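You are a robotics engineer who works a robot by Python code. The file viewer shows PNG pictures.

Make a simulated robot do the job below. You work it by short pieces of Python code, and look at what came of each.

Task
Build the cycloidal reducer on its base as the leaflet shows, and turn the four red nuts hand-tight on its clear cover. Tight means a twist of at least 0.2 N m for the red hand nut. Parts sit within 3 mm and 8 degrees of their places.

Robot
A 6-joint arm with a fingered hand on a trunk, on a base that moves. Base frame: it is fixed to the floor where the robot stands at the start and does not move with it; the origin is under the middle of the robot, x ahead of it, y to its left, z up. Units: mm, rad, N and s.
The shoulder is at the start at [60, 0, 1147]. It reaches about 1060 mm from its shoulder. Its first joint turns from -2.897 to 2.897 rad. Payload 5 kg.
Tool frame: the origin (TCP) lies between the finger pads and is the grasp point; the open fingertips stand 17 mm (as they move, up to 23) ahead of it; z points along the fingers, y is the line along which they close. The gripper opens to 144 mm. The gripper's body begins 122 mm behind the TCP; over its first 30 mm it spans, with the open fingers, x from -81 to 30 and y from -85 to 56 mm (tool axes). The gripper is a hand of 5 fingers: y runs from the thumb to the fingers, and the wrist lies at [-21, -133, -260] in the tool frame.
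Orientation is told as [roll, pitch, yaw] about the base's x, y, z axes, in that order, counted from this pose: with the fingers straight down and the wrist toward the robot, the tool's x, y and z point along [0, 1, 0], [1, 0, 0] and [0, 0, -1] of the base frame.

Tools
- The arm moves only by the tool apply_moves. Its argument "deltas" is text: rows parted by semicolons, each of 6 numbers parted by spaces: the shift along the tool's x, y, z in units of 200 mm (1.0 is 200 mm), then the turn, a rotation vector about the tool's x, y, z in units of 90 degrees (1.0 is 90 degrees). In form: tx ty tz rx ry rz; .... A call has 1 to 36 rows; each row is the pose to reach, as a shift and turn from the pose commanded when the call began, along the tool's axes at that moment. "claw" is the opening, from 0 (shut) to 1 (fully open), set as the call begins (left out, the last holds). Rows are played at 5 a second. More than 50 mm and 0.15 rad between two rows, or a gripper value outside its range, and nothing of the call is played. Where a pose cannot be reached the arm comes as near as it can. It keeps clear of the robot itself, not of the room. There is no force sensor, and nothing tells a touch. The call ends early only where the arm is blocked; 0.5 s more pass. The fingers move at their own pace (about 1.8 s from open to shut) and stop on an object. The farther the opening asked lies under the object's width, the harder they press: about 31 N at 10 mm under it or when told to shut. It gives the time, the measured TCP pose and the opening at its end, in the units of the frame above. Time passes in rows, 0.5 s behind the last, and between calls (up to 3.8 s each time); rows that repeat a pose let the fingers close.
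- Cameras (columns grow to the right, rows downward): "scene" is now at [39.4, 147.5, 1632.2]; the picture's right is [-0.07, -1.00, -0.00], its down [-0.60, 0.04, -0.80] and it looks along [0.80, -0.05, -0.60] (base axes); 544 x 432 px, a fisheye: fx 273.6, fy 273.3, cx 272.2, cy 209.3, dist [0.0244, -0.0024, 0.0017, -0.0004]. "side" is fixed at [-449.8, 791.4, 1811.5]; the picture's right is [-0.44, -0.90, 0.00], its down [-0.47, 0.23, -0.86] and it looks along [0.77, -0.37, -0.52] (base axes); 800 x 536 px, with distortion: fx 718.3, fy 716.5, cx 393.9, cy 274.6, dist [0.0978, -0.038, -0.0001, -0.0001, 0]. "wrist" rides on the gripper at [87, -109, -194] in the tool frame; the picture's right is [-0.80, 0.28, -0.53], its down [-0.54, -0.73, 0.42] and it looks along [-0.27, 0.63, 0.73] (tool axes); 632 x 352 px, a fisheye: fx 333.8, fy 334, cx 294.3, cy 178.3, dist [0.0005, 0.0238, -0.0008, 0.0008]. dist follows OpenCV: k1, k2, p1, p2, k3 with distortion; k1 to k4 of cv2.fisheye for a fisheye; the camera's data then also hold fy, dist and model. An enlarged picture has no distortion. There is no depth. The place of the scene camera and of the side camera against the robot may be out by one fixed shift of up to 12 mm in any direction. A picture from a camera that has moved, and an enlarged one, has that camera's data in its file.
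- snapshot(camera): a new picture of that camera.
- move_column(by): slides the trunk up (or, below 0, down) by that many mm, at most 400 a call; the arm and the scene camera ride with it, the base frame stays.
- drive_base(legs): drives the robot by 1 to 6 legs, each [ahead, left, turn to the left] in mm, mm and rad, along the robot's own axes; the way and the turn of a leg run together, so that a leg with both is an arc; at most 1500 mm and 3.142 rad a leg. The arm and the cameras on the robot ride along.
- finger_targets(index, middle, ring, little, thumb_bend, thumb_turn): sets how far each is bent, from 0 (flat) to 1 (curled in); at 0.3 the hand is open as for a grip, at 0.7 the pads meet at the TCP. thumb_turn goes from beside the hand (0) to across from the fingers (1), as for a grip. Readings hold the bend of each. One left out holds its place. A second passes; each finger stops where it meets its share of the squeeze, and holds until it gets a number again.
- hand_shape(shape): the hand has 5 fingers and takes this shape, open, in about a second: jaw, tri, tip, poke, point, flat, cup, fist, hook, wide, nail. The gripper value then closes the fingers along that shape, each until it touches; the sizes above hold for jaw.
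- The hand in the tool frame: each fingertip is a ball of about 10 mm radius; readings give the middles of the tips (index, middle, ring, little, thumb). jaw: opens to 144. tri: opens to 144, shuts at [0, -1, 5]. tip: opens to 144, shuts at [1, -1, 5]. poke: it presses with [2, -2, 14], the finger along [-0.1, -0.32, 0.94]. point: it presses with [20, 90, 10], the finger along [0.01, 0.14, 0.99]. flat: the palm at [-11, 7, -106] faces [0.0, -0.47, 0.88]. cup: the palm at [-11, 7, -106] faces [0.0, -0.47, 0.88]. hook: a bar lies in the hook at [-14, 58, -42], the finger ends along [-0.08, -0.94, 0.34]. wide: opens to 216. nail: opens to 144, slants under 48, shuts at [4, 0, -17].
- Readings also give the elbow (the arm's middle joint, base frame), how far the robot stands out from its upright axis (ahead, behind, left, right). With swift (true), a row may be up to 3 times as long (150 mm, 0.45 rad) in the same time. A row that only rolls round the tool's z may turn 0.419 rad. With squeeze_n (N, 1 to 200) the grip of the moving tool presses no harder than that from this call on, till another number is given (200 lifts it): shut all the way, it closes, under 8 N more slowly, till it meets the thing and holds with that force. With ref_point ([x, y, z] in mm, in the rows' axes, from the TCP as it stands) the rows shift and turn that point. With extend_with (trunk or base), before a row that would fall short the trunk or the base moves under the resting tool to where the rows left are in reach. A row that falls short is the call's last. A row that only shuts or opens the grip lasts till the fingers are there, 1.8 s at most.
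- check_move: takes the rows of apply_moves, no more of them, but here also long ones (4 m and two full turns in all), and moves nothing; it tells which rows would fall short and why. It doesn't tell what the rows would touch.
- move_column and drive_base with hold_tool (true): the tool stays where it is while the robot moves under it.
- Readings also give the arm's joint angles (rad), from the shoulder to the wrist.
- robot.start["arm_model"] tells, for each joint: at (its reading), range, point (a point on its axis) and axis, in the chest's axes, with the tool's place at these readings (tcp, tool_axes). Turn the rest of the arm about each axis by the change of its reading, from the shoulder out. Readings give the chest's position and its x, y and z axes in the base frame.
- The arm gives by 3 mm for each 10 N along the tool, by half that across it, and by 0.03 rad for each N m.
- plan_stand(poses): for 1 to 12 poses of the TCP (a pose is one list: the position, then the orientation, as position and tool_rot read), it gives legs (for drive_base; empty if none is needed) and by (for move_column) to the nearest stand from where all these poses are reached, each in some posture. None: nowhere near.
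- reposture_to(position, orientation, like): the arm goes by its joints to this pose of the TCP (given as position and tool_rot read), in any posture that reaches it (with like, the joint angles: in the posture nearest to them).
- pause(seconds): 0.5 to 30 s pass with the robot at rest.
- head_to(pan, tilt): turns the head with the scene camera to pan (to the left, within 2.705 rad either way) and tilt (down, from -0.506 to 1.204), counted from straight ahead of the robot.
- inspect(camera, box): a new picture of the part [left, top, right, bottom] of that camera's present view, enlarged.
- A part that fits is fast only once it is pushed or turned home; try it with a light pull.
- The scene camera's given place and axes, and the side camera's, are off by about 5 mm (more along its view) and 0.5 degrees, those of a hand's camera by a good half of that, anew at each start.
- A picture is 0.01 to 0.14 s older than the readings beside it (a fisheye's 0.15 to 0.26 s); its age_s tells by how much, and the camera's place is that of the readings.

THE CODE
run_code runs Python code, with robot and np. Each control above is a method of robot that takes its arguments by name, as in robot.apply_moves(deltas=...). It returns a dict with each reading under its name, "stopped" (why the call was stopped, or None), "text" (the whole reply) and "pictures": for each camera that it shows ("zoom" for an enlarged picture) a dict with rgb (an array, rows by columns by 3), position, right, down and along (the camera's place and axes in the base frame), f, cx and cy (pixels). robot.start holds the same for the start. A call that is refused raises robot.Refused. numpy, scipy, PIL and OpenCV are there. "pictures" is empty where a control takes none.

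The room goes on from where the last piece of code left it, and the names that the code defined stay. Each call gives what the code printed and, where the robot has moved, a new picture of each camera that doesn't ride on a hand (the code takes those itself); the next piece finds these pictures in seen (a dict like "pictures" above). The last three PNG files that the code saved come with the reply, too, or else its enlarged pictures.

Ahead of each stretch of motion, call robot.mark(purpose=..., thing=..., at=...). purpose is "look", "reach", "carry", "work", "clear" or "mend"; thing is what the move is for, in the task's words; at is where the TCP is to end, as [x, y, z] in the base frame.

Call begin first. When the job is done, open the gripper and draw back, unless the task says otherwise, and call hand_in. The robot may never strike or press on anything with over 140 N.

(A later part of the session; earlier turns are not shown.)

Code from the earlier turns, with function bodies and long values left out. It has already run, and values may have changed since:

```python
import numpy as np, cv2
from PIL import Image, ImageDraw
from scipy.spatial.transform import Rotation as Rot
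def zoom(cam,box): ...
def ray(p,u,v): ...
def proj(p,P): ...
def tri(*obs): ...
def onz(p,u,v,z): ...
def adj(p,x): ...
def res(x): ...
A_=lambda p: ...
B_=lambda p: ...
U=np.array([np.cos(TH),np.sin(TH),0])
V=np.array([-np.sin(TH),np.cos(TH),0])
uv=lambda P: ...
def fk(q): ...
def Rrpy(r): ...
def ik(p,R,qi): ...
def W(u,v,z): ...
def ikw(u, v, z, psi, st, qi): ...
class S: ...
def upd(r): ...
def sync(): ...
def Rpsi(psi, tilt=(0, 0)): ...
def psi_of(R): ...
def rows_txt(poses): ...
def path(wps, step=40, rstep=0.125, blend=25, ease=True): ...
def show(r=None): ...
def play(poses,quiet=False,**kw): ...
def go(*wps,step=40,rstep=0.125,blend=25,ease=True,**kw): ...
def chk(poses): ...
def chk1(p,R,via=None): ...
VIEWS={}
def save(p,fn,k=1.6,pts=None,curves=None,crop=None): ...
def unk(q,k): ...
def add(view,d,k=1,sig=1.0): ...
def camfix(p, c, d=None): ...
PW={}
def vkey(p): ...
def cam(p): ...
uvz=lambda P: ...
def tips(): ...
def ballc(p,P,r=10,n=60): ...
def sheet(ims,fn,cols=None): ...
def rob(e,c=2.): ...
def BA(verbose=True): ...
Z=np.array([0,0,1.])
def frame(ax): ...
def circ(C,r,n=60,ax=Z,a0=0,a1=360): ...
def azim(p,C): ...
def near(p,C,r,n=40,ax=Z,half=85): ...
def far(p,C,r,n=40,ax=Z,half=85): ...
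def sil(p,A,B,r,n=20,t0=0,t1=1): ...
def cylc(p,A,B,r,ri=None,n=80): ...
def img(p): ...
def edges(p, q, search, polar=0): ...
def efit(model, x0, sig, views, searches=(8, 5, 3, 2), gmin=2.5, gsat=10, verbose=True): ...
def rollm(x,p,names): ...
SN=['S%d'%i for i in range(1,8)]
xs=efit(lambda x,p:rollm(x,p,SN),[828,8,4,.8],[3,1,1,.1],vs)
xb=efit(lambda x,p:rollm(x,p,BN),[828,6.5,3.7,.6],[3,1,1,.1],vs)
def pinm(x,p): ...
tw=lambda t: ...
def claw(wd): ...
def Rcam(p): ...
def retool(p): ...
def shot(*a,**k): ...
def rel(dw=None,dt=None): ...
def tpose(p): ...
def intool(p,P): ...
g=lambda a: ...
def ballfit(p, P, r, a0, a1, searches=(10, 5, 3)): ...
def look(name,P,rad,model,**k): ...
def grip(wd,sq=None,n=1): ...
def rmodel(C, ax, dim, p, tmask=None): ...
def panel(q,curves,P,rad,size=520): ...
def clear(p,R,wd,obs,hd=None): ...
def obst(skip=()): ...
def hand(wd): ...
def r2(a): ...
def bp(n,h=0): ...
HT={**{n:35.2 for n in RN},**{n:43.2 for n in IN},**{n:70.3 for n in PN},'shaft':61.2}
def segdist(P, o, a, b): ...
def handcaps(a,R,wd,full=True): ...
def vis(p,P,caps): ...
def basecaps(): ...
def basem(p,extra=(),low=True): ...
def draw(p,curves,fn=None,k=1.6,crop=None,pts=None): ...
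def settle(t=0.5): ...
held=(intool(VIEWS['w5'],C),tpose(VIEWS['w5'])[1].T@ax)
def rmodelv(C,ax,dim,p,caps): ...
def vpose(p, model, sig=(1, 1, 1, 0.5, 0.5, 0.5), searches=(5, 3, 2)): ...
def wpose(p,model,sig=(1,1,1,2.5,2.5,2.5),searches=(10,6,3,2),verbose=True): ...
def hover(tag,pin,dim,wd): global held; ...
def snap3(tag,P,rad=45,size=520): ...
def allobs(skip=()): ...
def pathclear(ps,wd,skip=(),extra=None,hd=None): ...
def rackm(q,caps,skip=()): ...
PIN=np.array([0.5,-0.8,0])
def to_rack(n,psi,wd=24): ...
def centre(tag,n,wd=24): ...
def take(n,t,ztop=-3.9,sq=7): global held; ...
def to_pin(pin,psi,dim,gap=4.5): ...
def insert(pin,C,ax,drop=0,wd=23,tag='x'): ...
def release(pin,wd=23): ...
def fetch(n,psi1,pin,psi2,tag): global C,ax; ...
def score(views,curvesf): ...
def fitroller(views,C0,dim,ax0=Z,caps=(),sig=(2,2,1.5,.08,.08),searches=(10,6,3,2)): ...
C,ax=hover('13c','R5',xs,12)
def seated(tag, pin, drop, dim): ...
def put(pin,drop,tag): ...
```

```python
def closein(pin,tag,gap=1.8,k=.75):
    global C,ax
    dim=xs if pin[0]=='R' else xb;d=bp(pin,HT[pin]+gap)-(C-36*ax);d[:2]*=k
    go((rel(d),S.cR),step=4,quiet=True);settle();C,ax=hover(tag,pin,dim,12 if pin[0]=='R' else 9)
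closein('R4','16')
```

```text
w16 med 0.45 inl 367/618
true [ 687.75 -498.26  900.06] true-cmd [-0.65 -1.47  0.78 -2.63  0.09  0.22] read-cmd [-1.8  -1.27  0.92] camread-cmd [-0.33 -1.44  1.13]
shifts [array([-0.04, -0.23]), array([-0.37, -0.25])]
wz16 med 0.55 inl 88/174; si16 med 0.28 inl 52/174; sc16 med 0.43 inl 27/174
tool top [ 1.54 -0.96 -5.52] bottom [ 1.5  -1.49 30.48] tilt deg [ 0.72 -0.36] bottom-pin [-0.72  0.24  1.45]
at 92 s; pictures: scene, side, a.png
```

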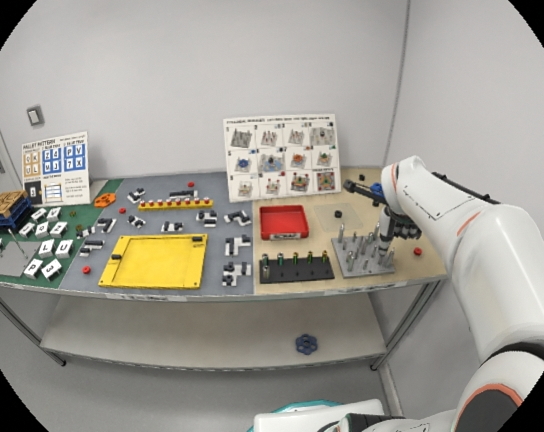

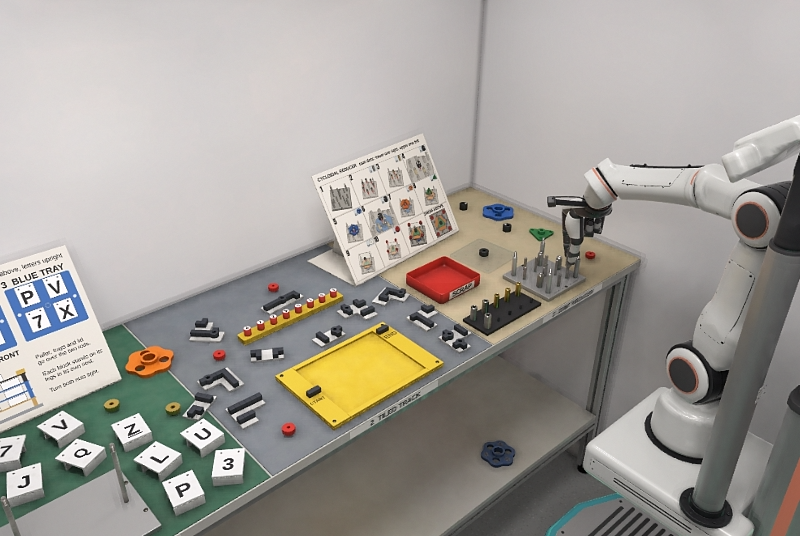

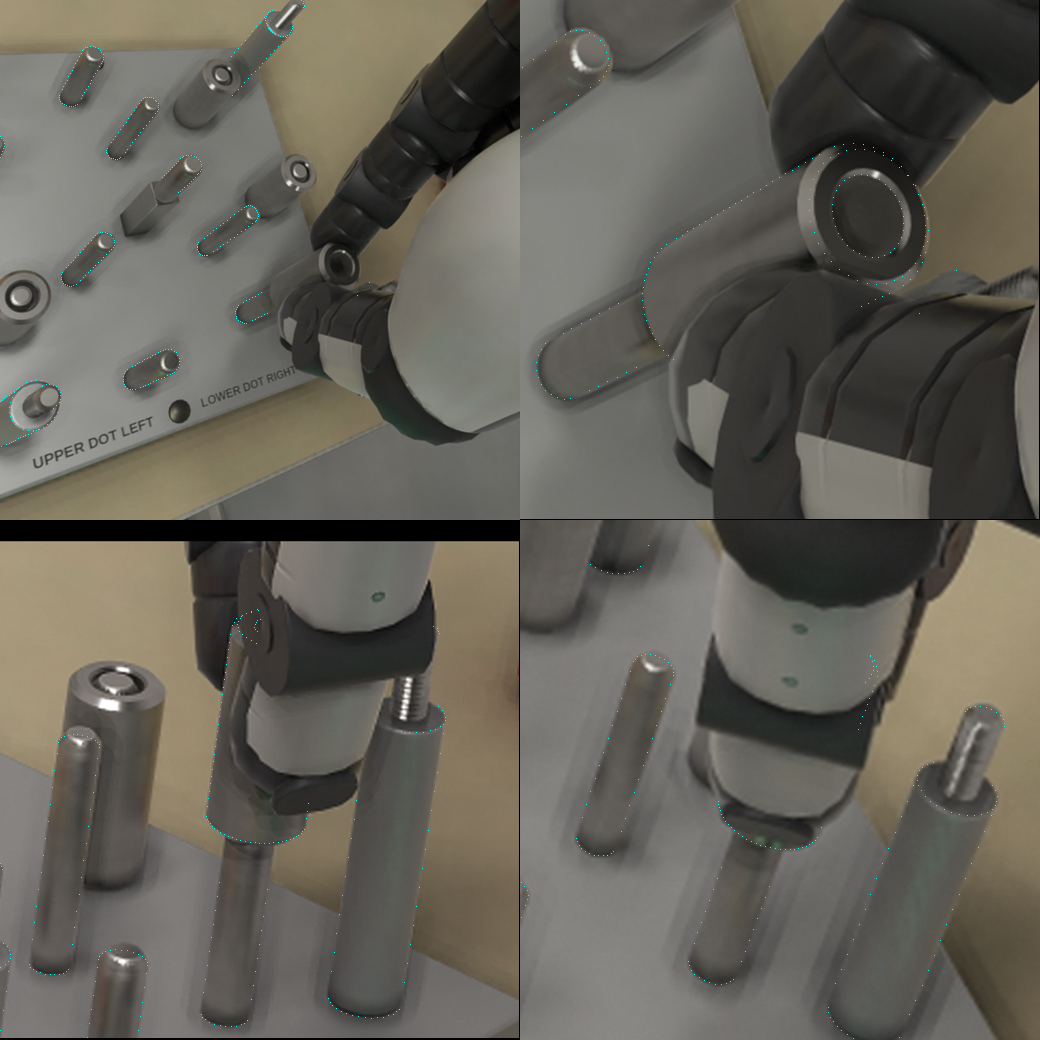

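```python
put('R4',7,'17')
fetch('S1',-28,'R3',-32,'18')
```

```text
clear (np.float64(2.8), 'FRs', 5)
t 94.2 uvz [ 686.   -498.73  870.6 ] psi -42.06 rp [-0.17  0.06] err [-2.06 -2.56 -0.04] w 9.9 stop None q [0.295, -0.201, 0.0, 2.187, -0.651, 0.71, 0.569] chest [248.9, -265.3, 907.5]
t 95.7 uvz [ 686.03 -498.63  870.9 ] psi -42.06 rp [-0.17  0.06] err [-2.06 -2.46  0.26] w 24.5 stop None q [0.295, -0.201, 0.0, 2.185, -0.649, 0.712, 0.567] chest [248.9, -265.3, 907.5]
[0.9, 22.0, 5.5] [0.3, -22.9, 4.6]
wr17 med 0.48 inl 108/174; si17 med 0.67 inl 51/174
seat offset [-1.65  1.21  0.19]
clear (np.float64(4.8), 'S6', 0, array([ 677., -185.,  867.]))
t 100.7 uvz [ 675.05 -186.36  866.8 ] psi -27.85 rp [0.23 0.06] err [-1.14 -1.63  0.2 ] w 24.4 stop None q [-0.51, -0.183, 0.0, 2.183, -0.988, 1.04, 1.112] chest [248.7, -264.7, 907.5]
w18a med 0.55 inl 120/190
true [ 675.49 -185.45  866.96] true-cmd [-1.1  -0.37  0.36  1.97 -2.38  0.76] read-cmd [-1.53 -1.27  0.2 ] camread-cmd [-0.69  0.85  0.25]
w18a med 0.59 inl 108/174
moved [-0.19 -0.03 -0.  ] in tool [ 1.21 -0.16  2.42]
t 102.8 uvz [ 675.83 -183.88  860.3 ] psi -27.85 rp [0.23 0.06] err [-1.83  0.42  0.02] w 11.1 stop None q [-0.511, -0.173, 0.0, 2.187, -0.991, 1.026, 1.127] chest [248.7, -264.7, 907.5]
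[0.6, 15.6, 5.7] [0.3, -16.1, 3.9]
clear (np.float64(4.5), 'S6', 0, array([ 677., -185.,  870.]))
t 107.3 uvz [ 675.09 -452.43  903.5 ] psi -31.92 rp [0.11 0.23] err [-2.13 -2.58 -1.23] w 10.7 stop None q [0.244, -0.312, 0.0, 2.199, -0.504, 0.766, 0.302] chest [248.8, -265.2, 907.5]
w18b med 0.27 inl 389/534
true [ 676.54 -451.58  904.86] true-cmd [-1.28 -1.07  0.13  2.92  0.58  3.69] read-cmd [-2.73 -1.93 -1.23] camread-cmd [-0.04 -0.9   0.65]
shifts [array([-0.2 , -0.04]), array([-0.48, -0.24])]
wz18b med 0.80 inl 75/174; si18b med 0.71 inl 51/174; sc18b med 0.50 inl 29/174
tool top [ 0.82  0.46 -3.87] bottom [ 0.53 -0.99 32.1 ] tilt deg [ 2.2  -0.99] bottom-pin [-1.35 -1.37  4.63]
release height 0 (np.float64(4.8), 'shaft', 1)
at 107 s; pictures: scene, side, b.png, a.png
```

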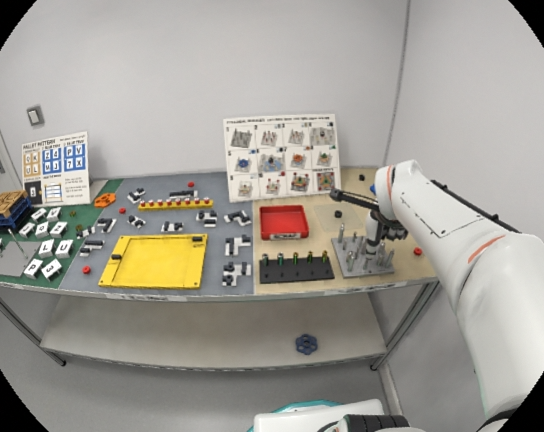

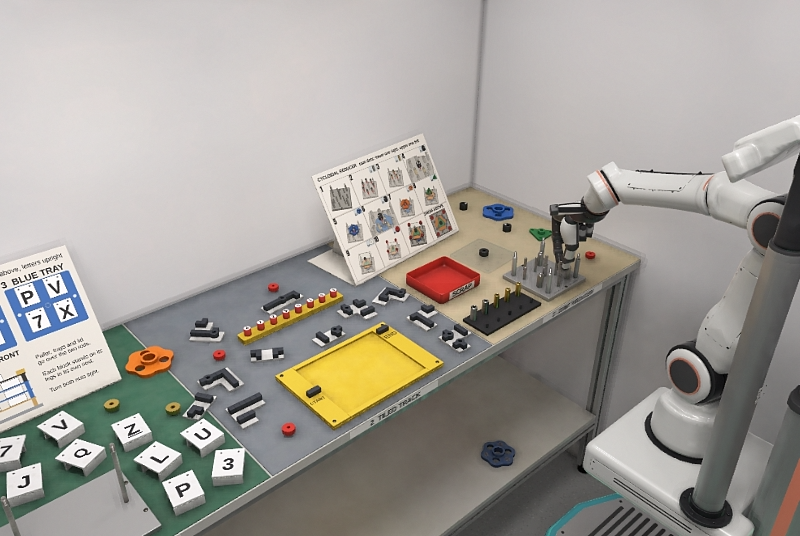

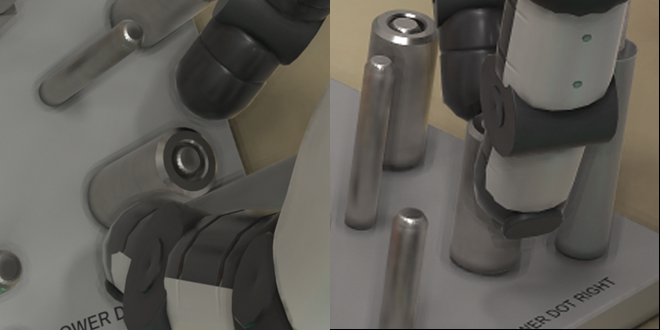

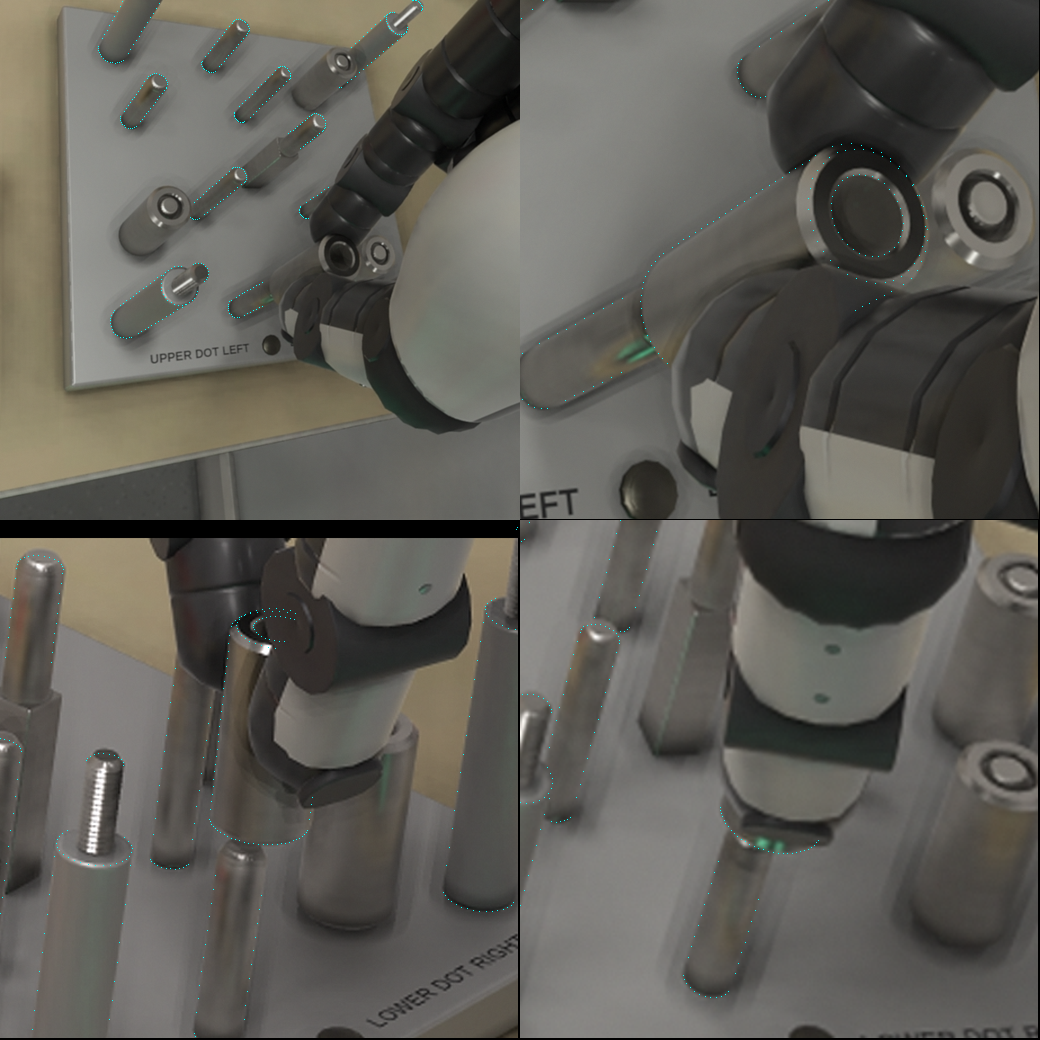

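```python
def off(pin): return (C-36*ax)-bp(pin,HT[pin])
closein('R3','19',k=.85)
assert np.linalg.norm(off('R3')[:2])<1.2
put('R3',0,'20')
fetch('S7',-20,'R0',-25,'21')
```

```text
w19 med 0.31 inl 388/534
true [ 678.15 -450.33  902.19] true-cmd [-0.82 -0.99  0.29  2.48  0.37  3.08] read-cmd [-2.47 -2.13  0.5 ] camread-cmd [-0.86 -1.06  0.36]
shifts [array([-0.13, -0.13]), array([-0.4 , -0.26])]
wz19 med 0.58 inl 86/174; si19 med 0.47 inl 58/174; sc19 med 0.65 inl 22/174
tool top [ 1.36  0.28 -3.84] bottom [ 1.05 -0.72 32.15] tilt deg [ 1.6  -0.56] bottom-pin [0.76 0.16 1.92]
clear (np.float64(4.0), 'shaft', 1)
t 110.5 uvz [ 676.77 -450.82  866.  ] psi -31.92 rp [0.11 0.23] err [ 0.03 -1.72  0.2 ] w 9.9 stop None q [0.239, -0.279, 0.0, 2.271, -0.527, 0.651, 0.401] chest [248.8, -265.2, 907.5]
t 112.0 uvz [ 676.83 -450.63  866.2 ] psi -31.92 rp [0.11 0.23] err [ 0.03 -1.52  0.4 ] w 23.2 stop None q [0.237, -0.279, 0.0, 2.269, -0.525, 0.653, 0.401] chest [248.8, -265.2, 907.5]
[1.8, 22.1, 5.7] [0.2, -23.7, 4.1]
wr20 med 0.82 inl 93/174; si20 med 1.09 inl 30/174
seat offset [ 0.96  0.35 -0.91]
clear (np.float64(3.1), 'R3', 0, array([ 677., -449.,  895.]))
t 116.4 uvz [ 718.3  -224.68  865.7 ] psi -19.94 rp [-0.11  0.06] err [-2.32 -0.61 -0.9 ] w 23.2 stop None q [-0.328, -0.147, 0.0, 2.147, -0.838, 0.829, 0.855] chest [248.9, -264.8, 907.5]
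w21a med 0.66 inl 97/204
true [ 719.05 -224.86  866.9 ] true-cmd [-1.65 -0.16  0.3  -2.46 -0.11 -1.49] read-cmd [-2.4   0.02 -0.9 ] camread-cmd [-0.89  1.6   0.17]
w21a med 0.78 inl 90/174
moved [ 0.13 -0.15 -0.  ] in tool [1.13 0.86 2.35]
t 118.5 uvz [ 720.66 -226.67  860.2 ] psi -19.94 rp [-0.17  0.06] err [-1.23 -2.4  -0.15] w 11.2 stop None q [-0.325, -0.134, 0.0, 2.152, -0.843, 0.812, 0.871] chest [248.9, -264.8, 907.5]
[0.5, 16.6, 6.3] [-0.2, -15.8, 4.0]
clear (np.float64(9.4), 'BLs', 12, array([ 779., -422.,  944.]))
t 123.0 uvz [ 783.53 -451.2   903.6 ] psi -25.16 rp [-0.11  0.06] err [-3.2  -2.13 -1.13] w 11.3 stop None q [0.215, -0.012, 0.0, 1.913, -0.422, 0.723, 0.187] chest [249.2, -265.1, 907.5]
w21b med 0.42 inl 187/468
true [ 786.74 -450.12  904.39] true-cmd [-0.43 -0.14 -0.34 -2.51 -0.   -2.05] read-cmd [-3.64 -1.22 -1.13] camread-cmd [-0.51 -0.73 -0.36]
shifts [array([-0.32, -0.01]), array([-0.54, -0.29])]
wz21b med 0.51 inl 90/174; si21b med 0.92 inl 55/174; sc21b med 0.40 inl 27/174
tool top [ 1.35  1.06 -4.85] bottom [ 0.88 -1.13 31.08] tilt deg [ 3.51 -0.66] bottom-pin [-0.45 -0.24  5.18]
release height 0 (np.float64(7.5), 'I0', 3)
at 123 s; pictures: scene, side, b.png, a.png
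```

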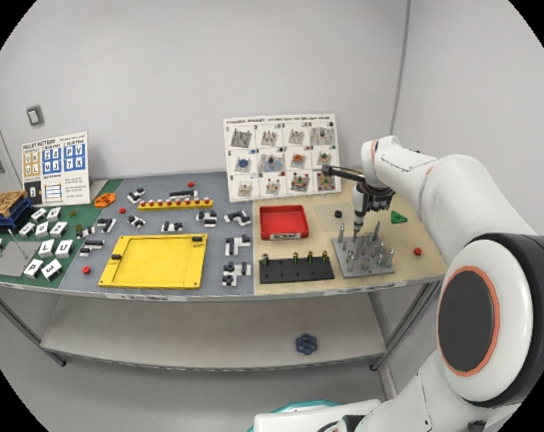

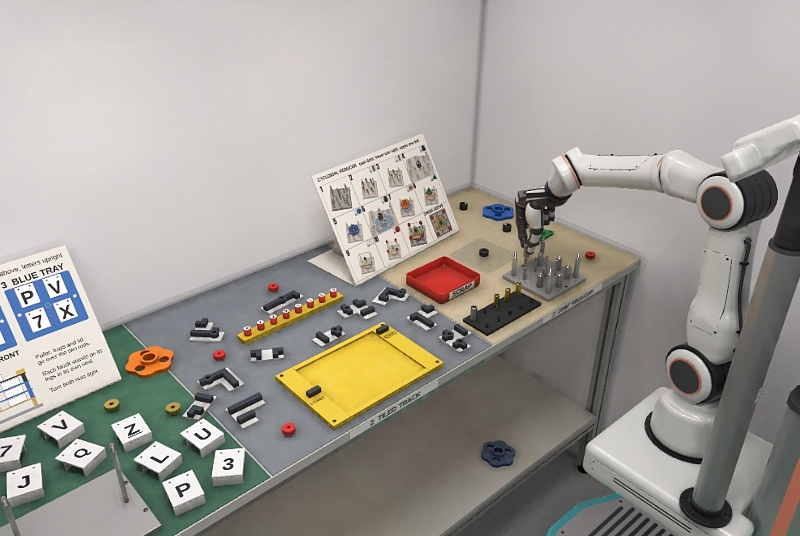

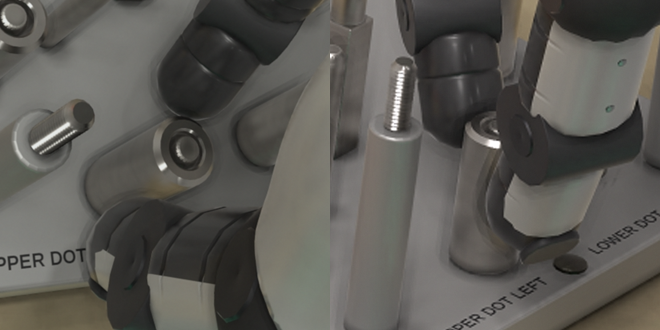

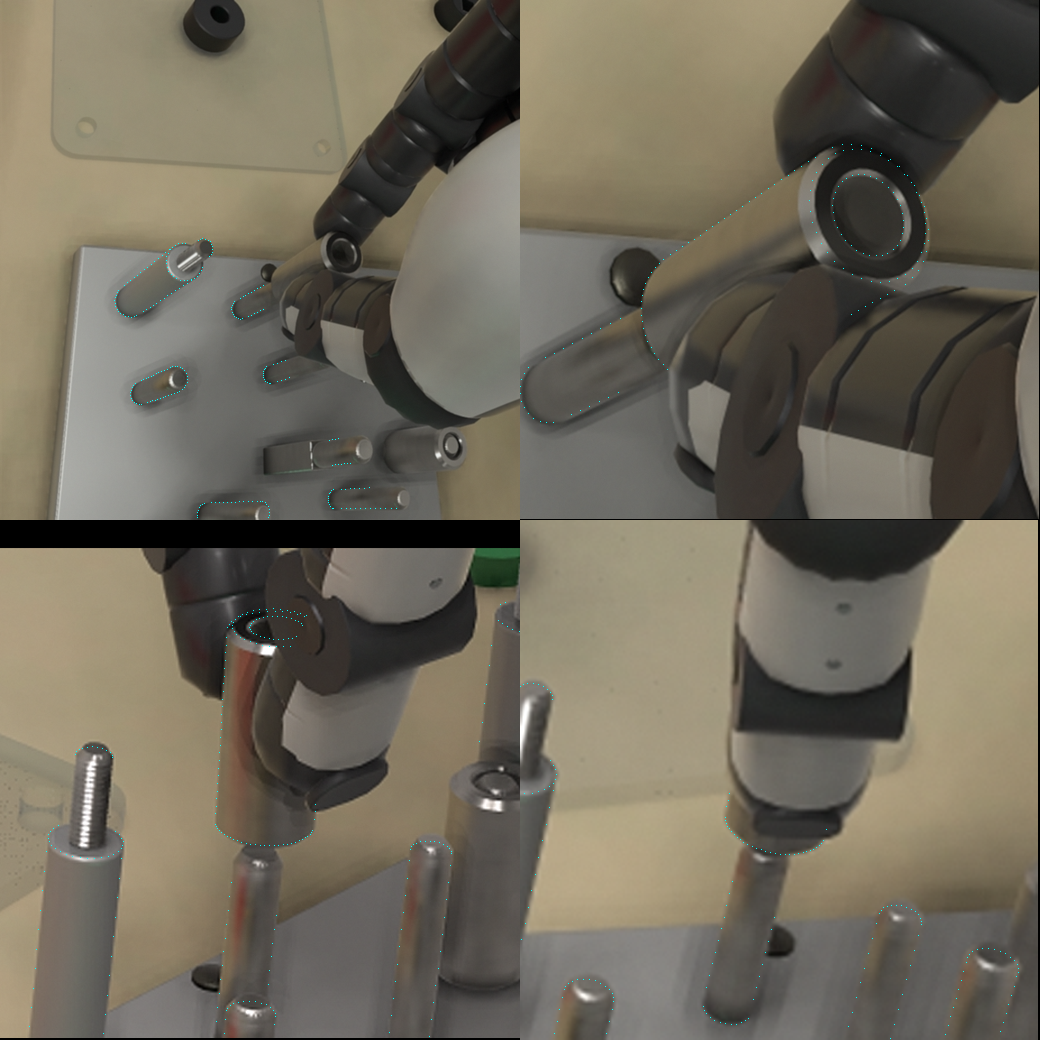

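```python
p=shot('wcov1','wrist',PW['knob']-Z*14,95);save(p,'c.png',1.4)
put('R0',0,'22')
fetch('S6',-30,'R1',-39,'23')
```

```text
clear (np.float64(7.7), 'I0', 3)
t 125.6 uvz [ 783.96 -450.39  864.4 ] psi -25.21 rp [-0.06  0.11] err [-1.13 -1.4  -1.02] w 12.8 stop None q [0.215, 0.012, 0.0, 1.983, -0.431, 0.614, 0.264] chest [249.3, -265.2, 907.5]
t 127.1 uvz [ 784.3  -450.27  866.2 ] psi -25.16 rp [-0.11  0.17] err [-0.83 -1.2   0.78] w 23.4 stop None q [0.215, 0.012, 0.0, 1.983, -0.429, 0.616, 0.26] chest [249.2, -265.1, 907.5]
[1.4, 20.5, 6.3] [1.5, -22.3, 4.6]
wr22 med 0.66 inl 99/174; si22 med 1.13 inl 44/174
seat offset [-0.76 -0.69 -0.26]
clear (np.float64(2.5), 'R0', 0, array([ 785., -449.,  895.]))
t 132.4 uvz [ 718.87 -184.93  866.7 ] psi -29.68 rp [-0.11  0.06] err [-1.44 -0.41  0.1 ] w 24.1 stop None q [-0.466, -0.061, 0.0, 2.061, -0.984, 1.035, 1.1] chest [248.9, -264.6, 907.5]
w23a med 0.56 inl 47/80
true [ 719.68 -184.57  867.54] true-cmd [-0.69  0.35  0.94 -0.72 -1.82  5.24] read-cmd [-1.5  -0.02  0.1 ] camread-cmd [0.2  1.07 0.74]
w23a med 0.78 inl 94/174
moved [ 0.28 -0.29  0.  ] in tool [0.44 0.36 3.02]
t 134.8 uvz [ 720.46 -185.57  859.4 ] psi -29.68 rp [-0.11  0.06] err [-0.84 -0.25 -0.28] w 11.3 stop None q [-0.463, -0.054, 0.0, 2.072, -0.988, 1.018, 1.117] chest [248.9, -264.6, 907.5]
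[1.7, 12.5, 6.0] [0.7, -17.6, 3.8]
clear (np.float64(11.1), 'BLs', 0, array([ 756., -412.,  905.]))
t 139.2 uvz [ 753.52 -413.38  904.7 ] psi -38.85 rp [-0.11 -0.06] err [-2.46 -1.86 -0.03] w 0.3 stop None q [0.063, -0.089, 0.0, 1.993, -0.764, 0.885, 0.688] chest [249.1, -265.1, 907.5]
w23b med 0.41 inl 101/260
true [ 755.9  -412.57  905.03] true-cmd [-0.49 -0.33  0.3  -2.53 -0.88  3.58] read-cmd [-2.87 -1.14 -0.03] camread-cmd [-1.08 -0.24  0.26]
shifts [array([-0.47, -0.17]), array([-0.48, -0.22])]
wz23b med 0.54 inl 21/174; si23b med 0.76 inl 30/174; sc23b med 0.80 inl 34/174
tool top [ 0.51  0.91 -0.72] bottom [ 3.    1.08 35.19] tilt deg [-2.72 -2.77] bottom-pin [ 2.56 -0.18  1.7 ]
release height 0 (np.float64(4.1), 'R0', 0)
at 139 s; pictures: scene, side, c.png, b.png, a.png
```

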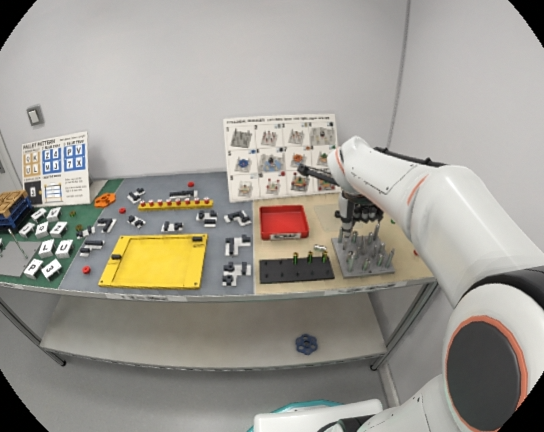

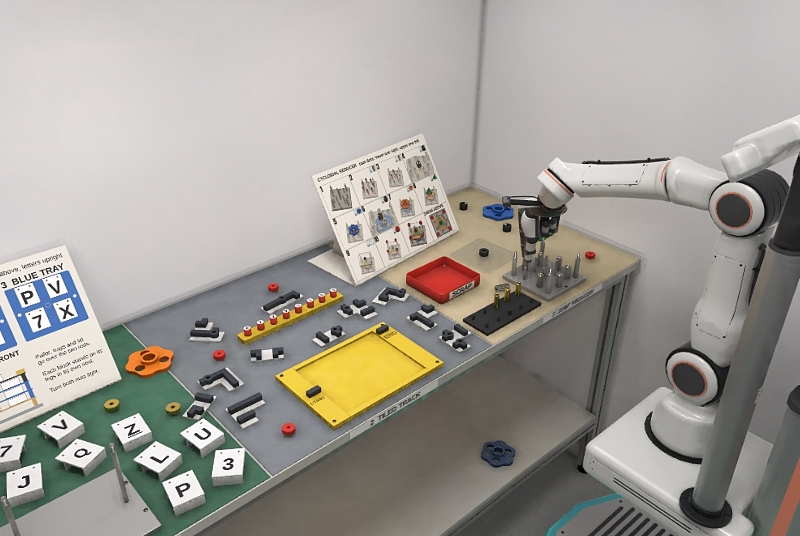

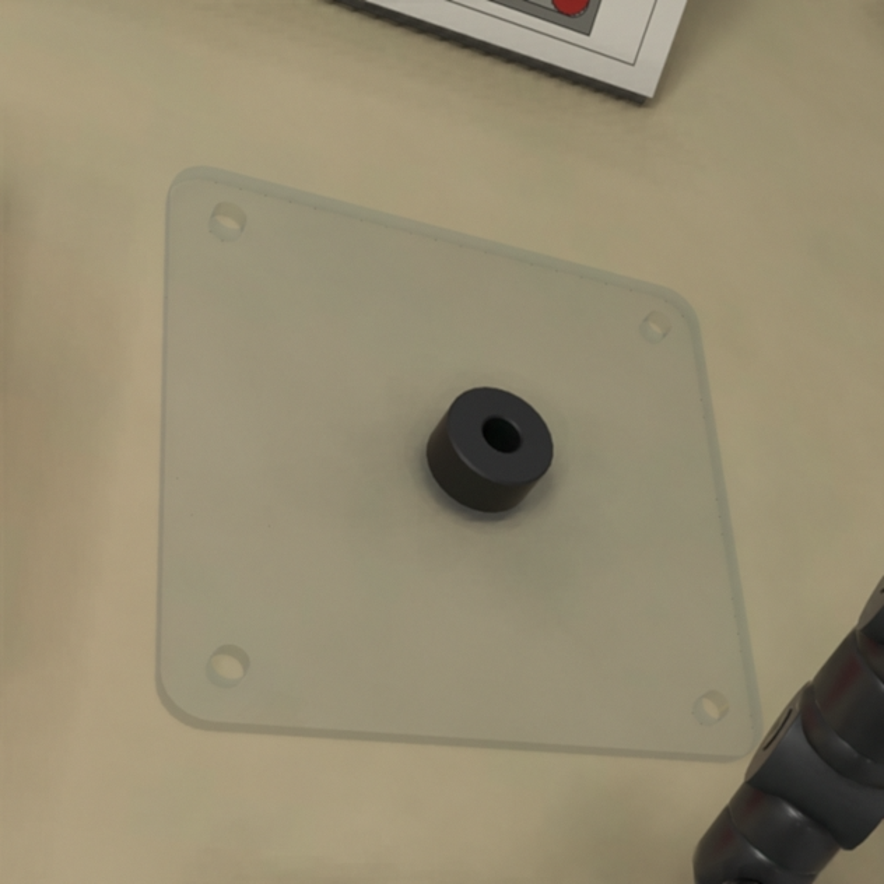

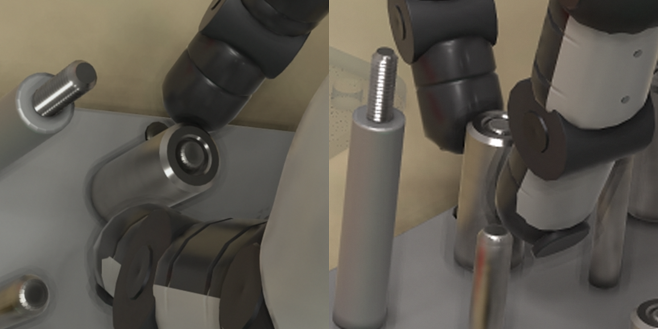

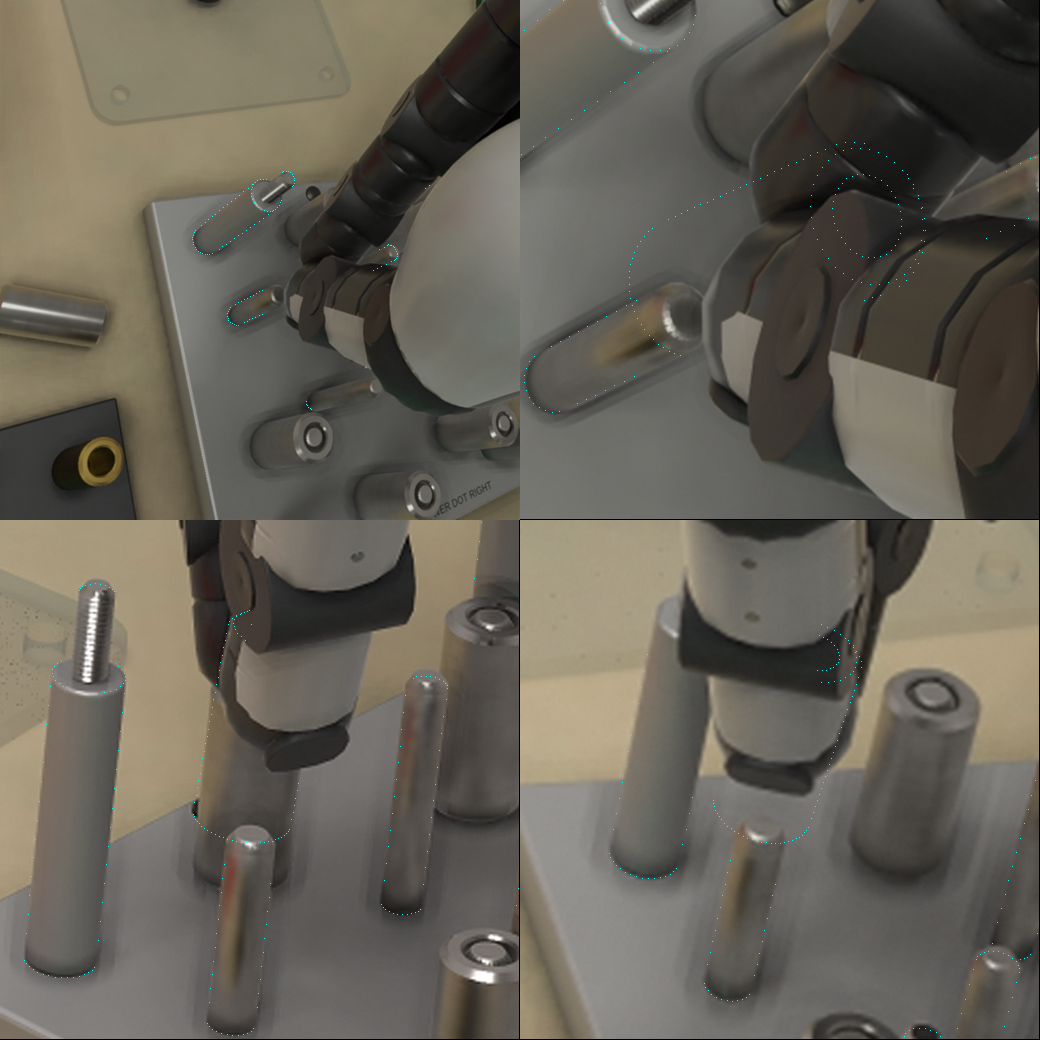

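```python
p=VIEWS['w23b'];q=cam(p);g=onz(q,50*632/520,316*632/520,828.5);print(uvz(g))
vs=[cam(shot(c[:2]+'24',c,g,50*(1.5 if c=='side' else 1))) for c in ('wrist','side','scene')]
sheet([panel(q,[],g,48,520) for q in vs],'a.png')
```

```text
[ 770.19 -343.46  828.5 ]
at 139 s; pictures: a.png
```

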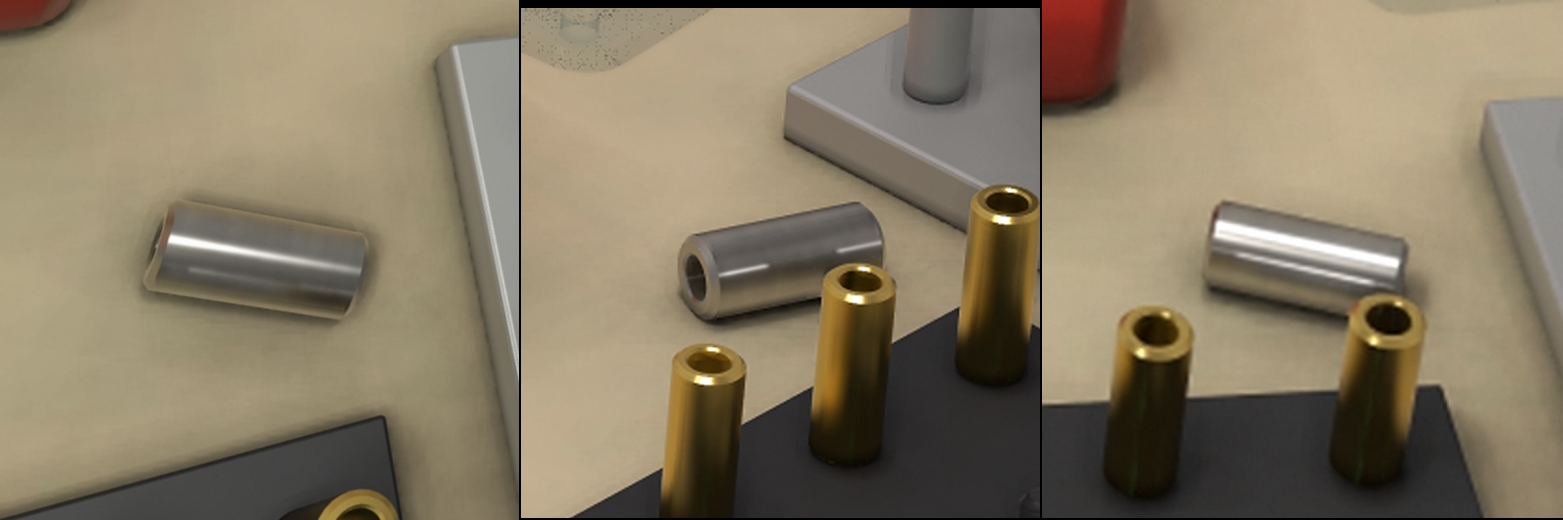

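```python
def frame(ax):
    ax=np.array(ax,float)/np.linalg.norm(ax);a=U-ax*np.dot(U,ax)
    if np.linalg.norm(a)<.3: a=Z-ax*ax[2]
    a/=np.linalg.norm(a);return a,np.cross(ax,a),ax
def azax(p,C,ax):
    a,b,_=frame(ax);d=np.array(p['position'])-C;return np.degrees(np.arctan2(d@b,d@a))
def near(p,C,r,n=40,ax=Z,half=85):
    a=azax(p,C,ax);return circ(C,r,n,ax,a-half,a+half)
def far(p,C,r,n=40,ax=Z,half=85):
    a=azax(p,C,ax)+180;return circ(C,r,n,ax,a-half,a+half)
def lying(x,p):
    ax=V*np.cos(x[3])+U*np.sin(x[3]);M=W(x[0],x[1],x[2]);C=M+18*ax;B=M-18*ax
    return sil(p,B,C,7.9,24,.06,.94)+[near(p,B+ax*.86,7.9,30,ax,half=80),near(p,C-ax*.86,7.9,30,ax,half=80),circ(C,7.05,40,ax)]
x=efit(lying,[770,-343.5,828.6,.3],[2,2,1,.1],vs,(24,14,8,4,2));print(x,np.degrees(x[3]));LY=x
sheet([panel(q,lying(x,q),g,30,400) for q in vs],'a.png')
pt=shot('ctray','scene',W(880,-250,835),100);save(pt,'b.png',1.5)
```

```text
wr24 med 0.75 inl 71/148; si24 med 0.95 inl 69/148; sc24 med 0.51 inl 105/148
[ 770.1  -343.54  828.45    0.36] 20.861682658711807
at 139 s; pictures: a.png, b.png
```

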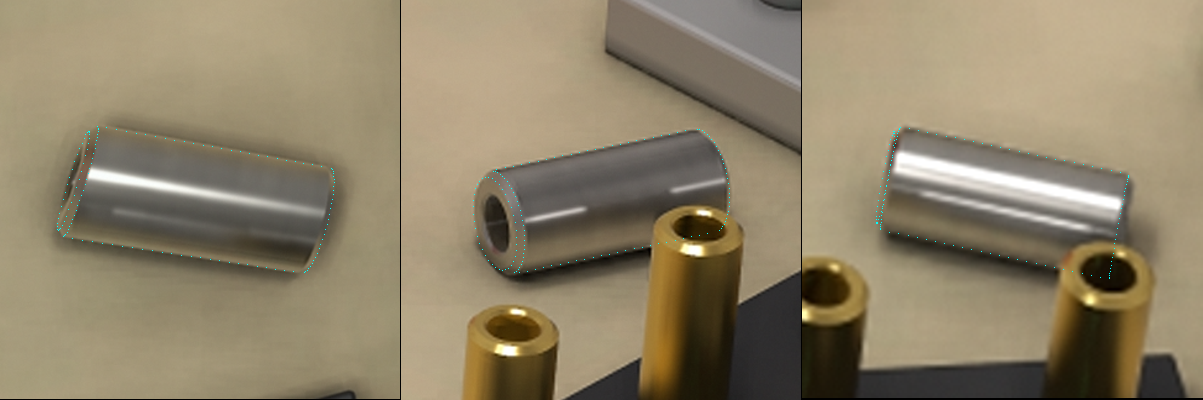

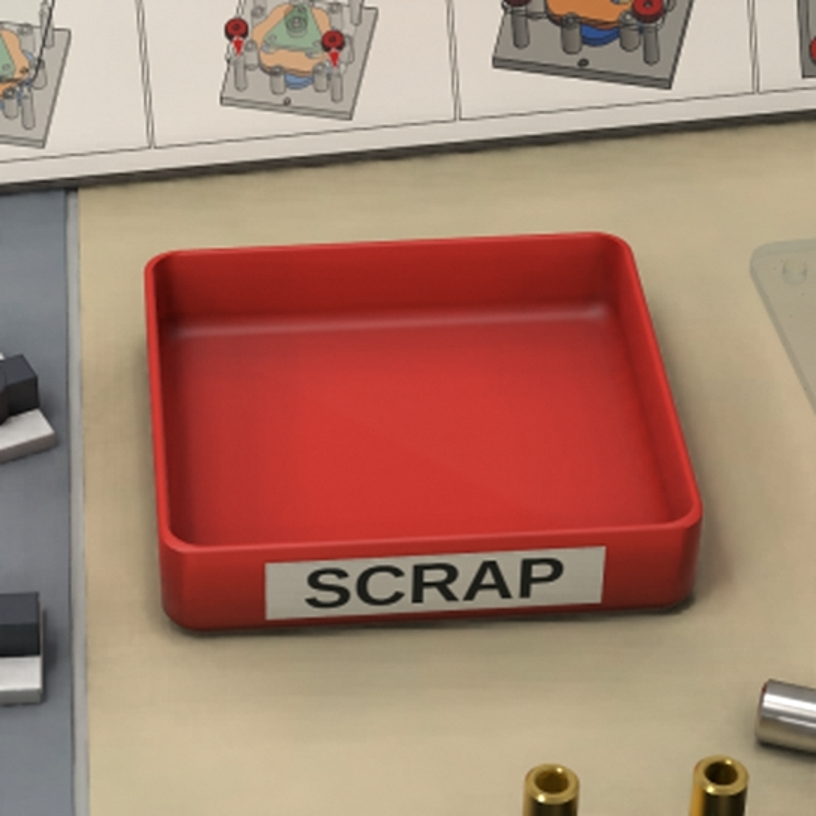

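```python
q=cam(pt);fb=onz(q,*unk((430,620),1.5),820.5);print(uvz(fb))
for zz in (845,850,855): print(zz,[uvz(onz(q,*unk(c,1.5),zz))[:2] for c in ((430,537),(700,500),(630,245),(146,265))])
TRAY=(uv(fb)[0],uv(fb)[0]+150,-322,-170,851)
def body(wd):
    return hand(wd)+[((5,-51,-78),(8,-42,-112),22),((10,48,-108),(2,-60,-165),24),((-20,48,-108),(-25,-60,-165),24),((-55,45,-112),(-50,-60,-165),24),((87,-109,-194),(92,-120,-210),26),((87,-115,-205),(0,-90,-200),14),((-21,-70,-180),(-21,-133,-260),52)]
def clear2(p,R,wd,ob,skiptips=False):
    best=clear(p,R,wd,ob,body)
    for i,(a,b,r) in enumerate(body(wd)):
        P=(np.array(a)+np.linspace(0,1,12)[:,None]*(np.array(b,float)-a))@R.T+p;u=P@U;v=P@V
        d=np.sqrt(np.maximum(0,np.maximum(TRAY[0]-u,u-TRAY[1]))**2+np.maximum(0,np.maximum(TRAY[2]-v,v-TRAY[3]))**2+np.maximum(0,P[:,2]-TRAY[4])**2).min()-r
        if d<best[0]: best=(round(d,1),'tray',i)
        d=(P[:,2]-820.5).min()-r
        if i not in(0,3) and d<best[0]: best=(round(d,1),'table',i)
    return best
def Rlean(psi,al): return Rpsi(psi)@Rot.from_rotvec([0,np.radians(al),0]).as_matrix()
print(Rlean(0,30)[:,0],uvz(Rlean(0,30)[:,2]))
PC=np.array([0.6,-0.8,4.8]);axl=V*np.cos(LY[3])+U*np.sin(LY[3]);M=W(*LY[:3]);psl=-np.degrees(LY[3])
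for s_ in (0,5):
  for al in (30,40,45,50,55,60):
    R=Rlean(psl,-al);G=M+axl*s_+Z*1.5;print(s_,al,clear2(G-R@PC,R,25,allobs()))
print('psi  ',' '.join('%4d'%a for a in range(-90,91,10)))
for be in (35,40,45,50,55):
    row=[]
    for ps_ in range(-90,91,10):
        R=Rlean(ps_,be);dd=-1
        for dep in range(0,36):
            G=bp('R1',35.2-dep+36-13)
            if clear2(G-R@PC,R,21,allobs(['R1']))[0]<2.5: break
            dd=dep
        row.append(dd)
    print(be,'  ',' '.join('%4d'%a for a in row))
```

```text
[ 823.29 -246.98  820.5 ]
845 [array([ 829.24, -246.9 ]), array([ 839.58, -321.2 ]), array([ 957.11, -320.27]), array([ 956.24, -174.59])]
850 [array([ 823.62, -246.2 ]), array([ 833.86, -319.8 ]), array([ 950.3 , -318.88]), array([ 949.44, -174.55])]
855 [array([ 817.99, -245.49]), array([ 828.14, -318.41]), array([ 943.49, -317.49]), array([ 942.64, -174.52])]
[-0.23  0.84  0.5 ] [ 0.    0.5  -0.87]
0 30 (np.float64(0.8), 'B2', 4)
0 40 (np.float64(0.7), 'tray', 1)
0 45 (np.float64(-2.9), 'tray', 1)
0 50 (np.float64(-6.5), 'tray', 1)
0 55 (np.float64(-10.3), 'tray', 1)
0 60 (np.float64(-12.0), 'tray', 2)
5 30 (np.float64(2.4), 'B2', 4)
5 40 (np.float64(-2.7), 'tray', 1)
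5 45 (np.float64(-6.1), 'tray', 1)
5 50 (np.float64(-9.3), 'tray', 1)
5 55 (np.float64(-10.8), 'tray', 1)
5 60 (np.float64(-12.0), 'tray', 2)
psi    -90  -80  -70  -60  -50  -40  -30  -20  -10    0   10   20   30   40   50   60   70   80   90
35      -1   12   12   13    9    8    9   -1   -1   -1   -1   -1   -1   -1    0   12    8    7    7
40      -1    9    9   10    5    4    4   -1   -1   -1   -1   -1   -1   -1   -1   24    8    5    5
45      -1    6    5    4    1   -1   -1   -1   -1   -1   -1   -1   -1   -1   -1   20   10    4    3
50      -1    3    2   -1   -1   -1   -1   -1   -1   -1   -1   -1   -1   -1   -1   14   18    4    1
55      -1   -1   -1   -1   -1   -1   -1   -1   -1   -1   -1   -1   -1   -1   -1    9   18   13    1
at 139 s; pictures: none, as the robot has not moved
```

```python
TRAY=(823.3,962,-321,-172,850.5)
for s_ in (2,4):
  for al in (28,32,35):
    for dps in (-4,0,4):
      R=Rlean(psl+dps,-al);G=M+axl*s_+Z*2;print(s_,al,dps,clear2(G-R@PC,R,24,allobs()))
PEG={n:np.r_[PW[n][:2],828.6] for n in SN}
pp=shot('cpeg','scene',PEG['S2']+U*15,55);q=cam(pp)
pm=lambda x,p:sum([sil(p,PEG[n],PEG[n]+Z*x[1],x[0],10,.1,.85)+[near(p,PEG[n],x[0],12),far(p,PEG[n]+Z*(x[1]-1),x[0],14)] for n in('S1','S2','S3','S6','S7')],[])
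x=efit(pm,[3.5,12],[1,3],[q],(10,6,3),gmin=1,gsat=5);print(x)
im=draw(q,pm(x,q),None,1.5);Image.fromarray(np.clip(np.array(im).astype(float)*2,0,255).astype(np.uint8)).save('a.png')
for pg in ('S1','S2','S3'):
  for ps_ in (-60,-75,-90):
    R=Rlean(ps_,58);G=PEG[pg]+Z*23;ob=allobs();ob.update({'p'+n:(PEG[n],3.5,842) for n in SN if n!=pg})
    print(pg,ps_,clear2(G-R@PC,R,24,ob),chk1(G-R@PC,R,(W(730,-300,950),Rlean(-45,15)))[:70])
```

```text
2 28 -4 (np.float64(3.7), 'B2', 4)
2 28 0 (np.float64(1.5), 'B2', 4)
2 28 4 (np.float64(-0.4), 'B2', 4)
2 32 -4 (np.float64(4.6), 'B2', 4)
2 32 0 (np.float64(2.0), 'B2', 4)
2 32 4 (np.float64(-0.5), 'B2', 4)
2 35 -4 (np.float64(5.3), 'B2', 4)
2 35 0 (np.float64(2.6), 'B2', 4)
2 35 4 (np.float64(-0.2), 'B2', 4)
4 28 -4 (np.float64(4.4), 'B2', 4)
4 28 0 (np.float64(1.9), 'B2', 4)
4 28 4 (np.float64(-0.0), 'B2', 4)
4 32 -4 (np.float64(5.3), 'B2', 4)
4 32 0 (np.float64(2.7), 'B2', 4)
4 32 4 (np.float64(0.2), 'B2', 4)
4 35 -4 (np.float64(5.3), 'tray', 1)
4 35 0 (np.float64(2.8), 'tray', 1)
4 35 4 (np.float64(0.7), 'B2', 4)
cpeg med 0.23 inl 218/230
[ 3.12 10.37]
S1 -60 (np.float64(2.7), 'table', 11) would fall short: row 2 (row 2: joint 3 at its end (1 is at the should
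S1 -75 (np.float64(2.7), 'table', 11) would fall short: row 2 (row 2: joint 3 at its end (1 is at the should
S1 -90 (np.float64(2.7), 'table', 11) would fall short: row 2 (row 2: joint 6 at its end (1 is at the should
S2 -60 (np.float64(2.7), 'table', 11) would fall short: row 2 (row 2: the arm would meet the robot's body; s
S2 -75 (np.float64(2.7), 'table', 11) would fall short: row 2 (row 2: joint 3 at its end (1 is at the should
S2 -90 (np.float64(2.7), 'table', 11) would fall short: row 2 (row 2: joint 6 at its end (1 is at the should
S3 -60 (np.float64(2.7), 'table', 11) would fall short: row 2 (row 2: the arm would meet the robot's body; s
S3 -75 (np.float64(2.7), 'table', 11) would fall short: row 2 (row 2: joint 3 at its end (1 is at the should
S3 -90 (np.float64(2.7), 'table', 11) would fall short: row 2 (row 2: joint 3 at its end (1 is at the should
at 139 s; pictures: scene, side, a.png
```

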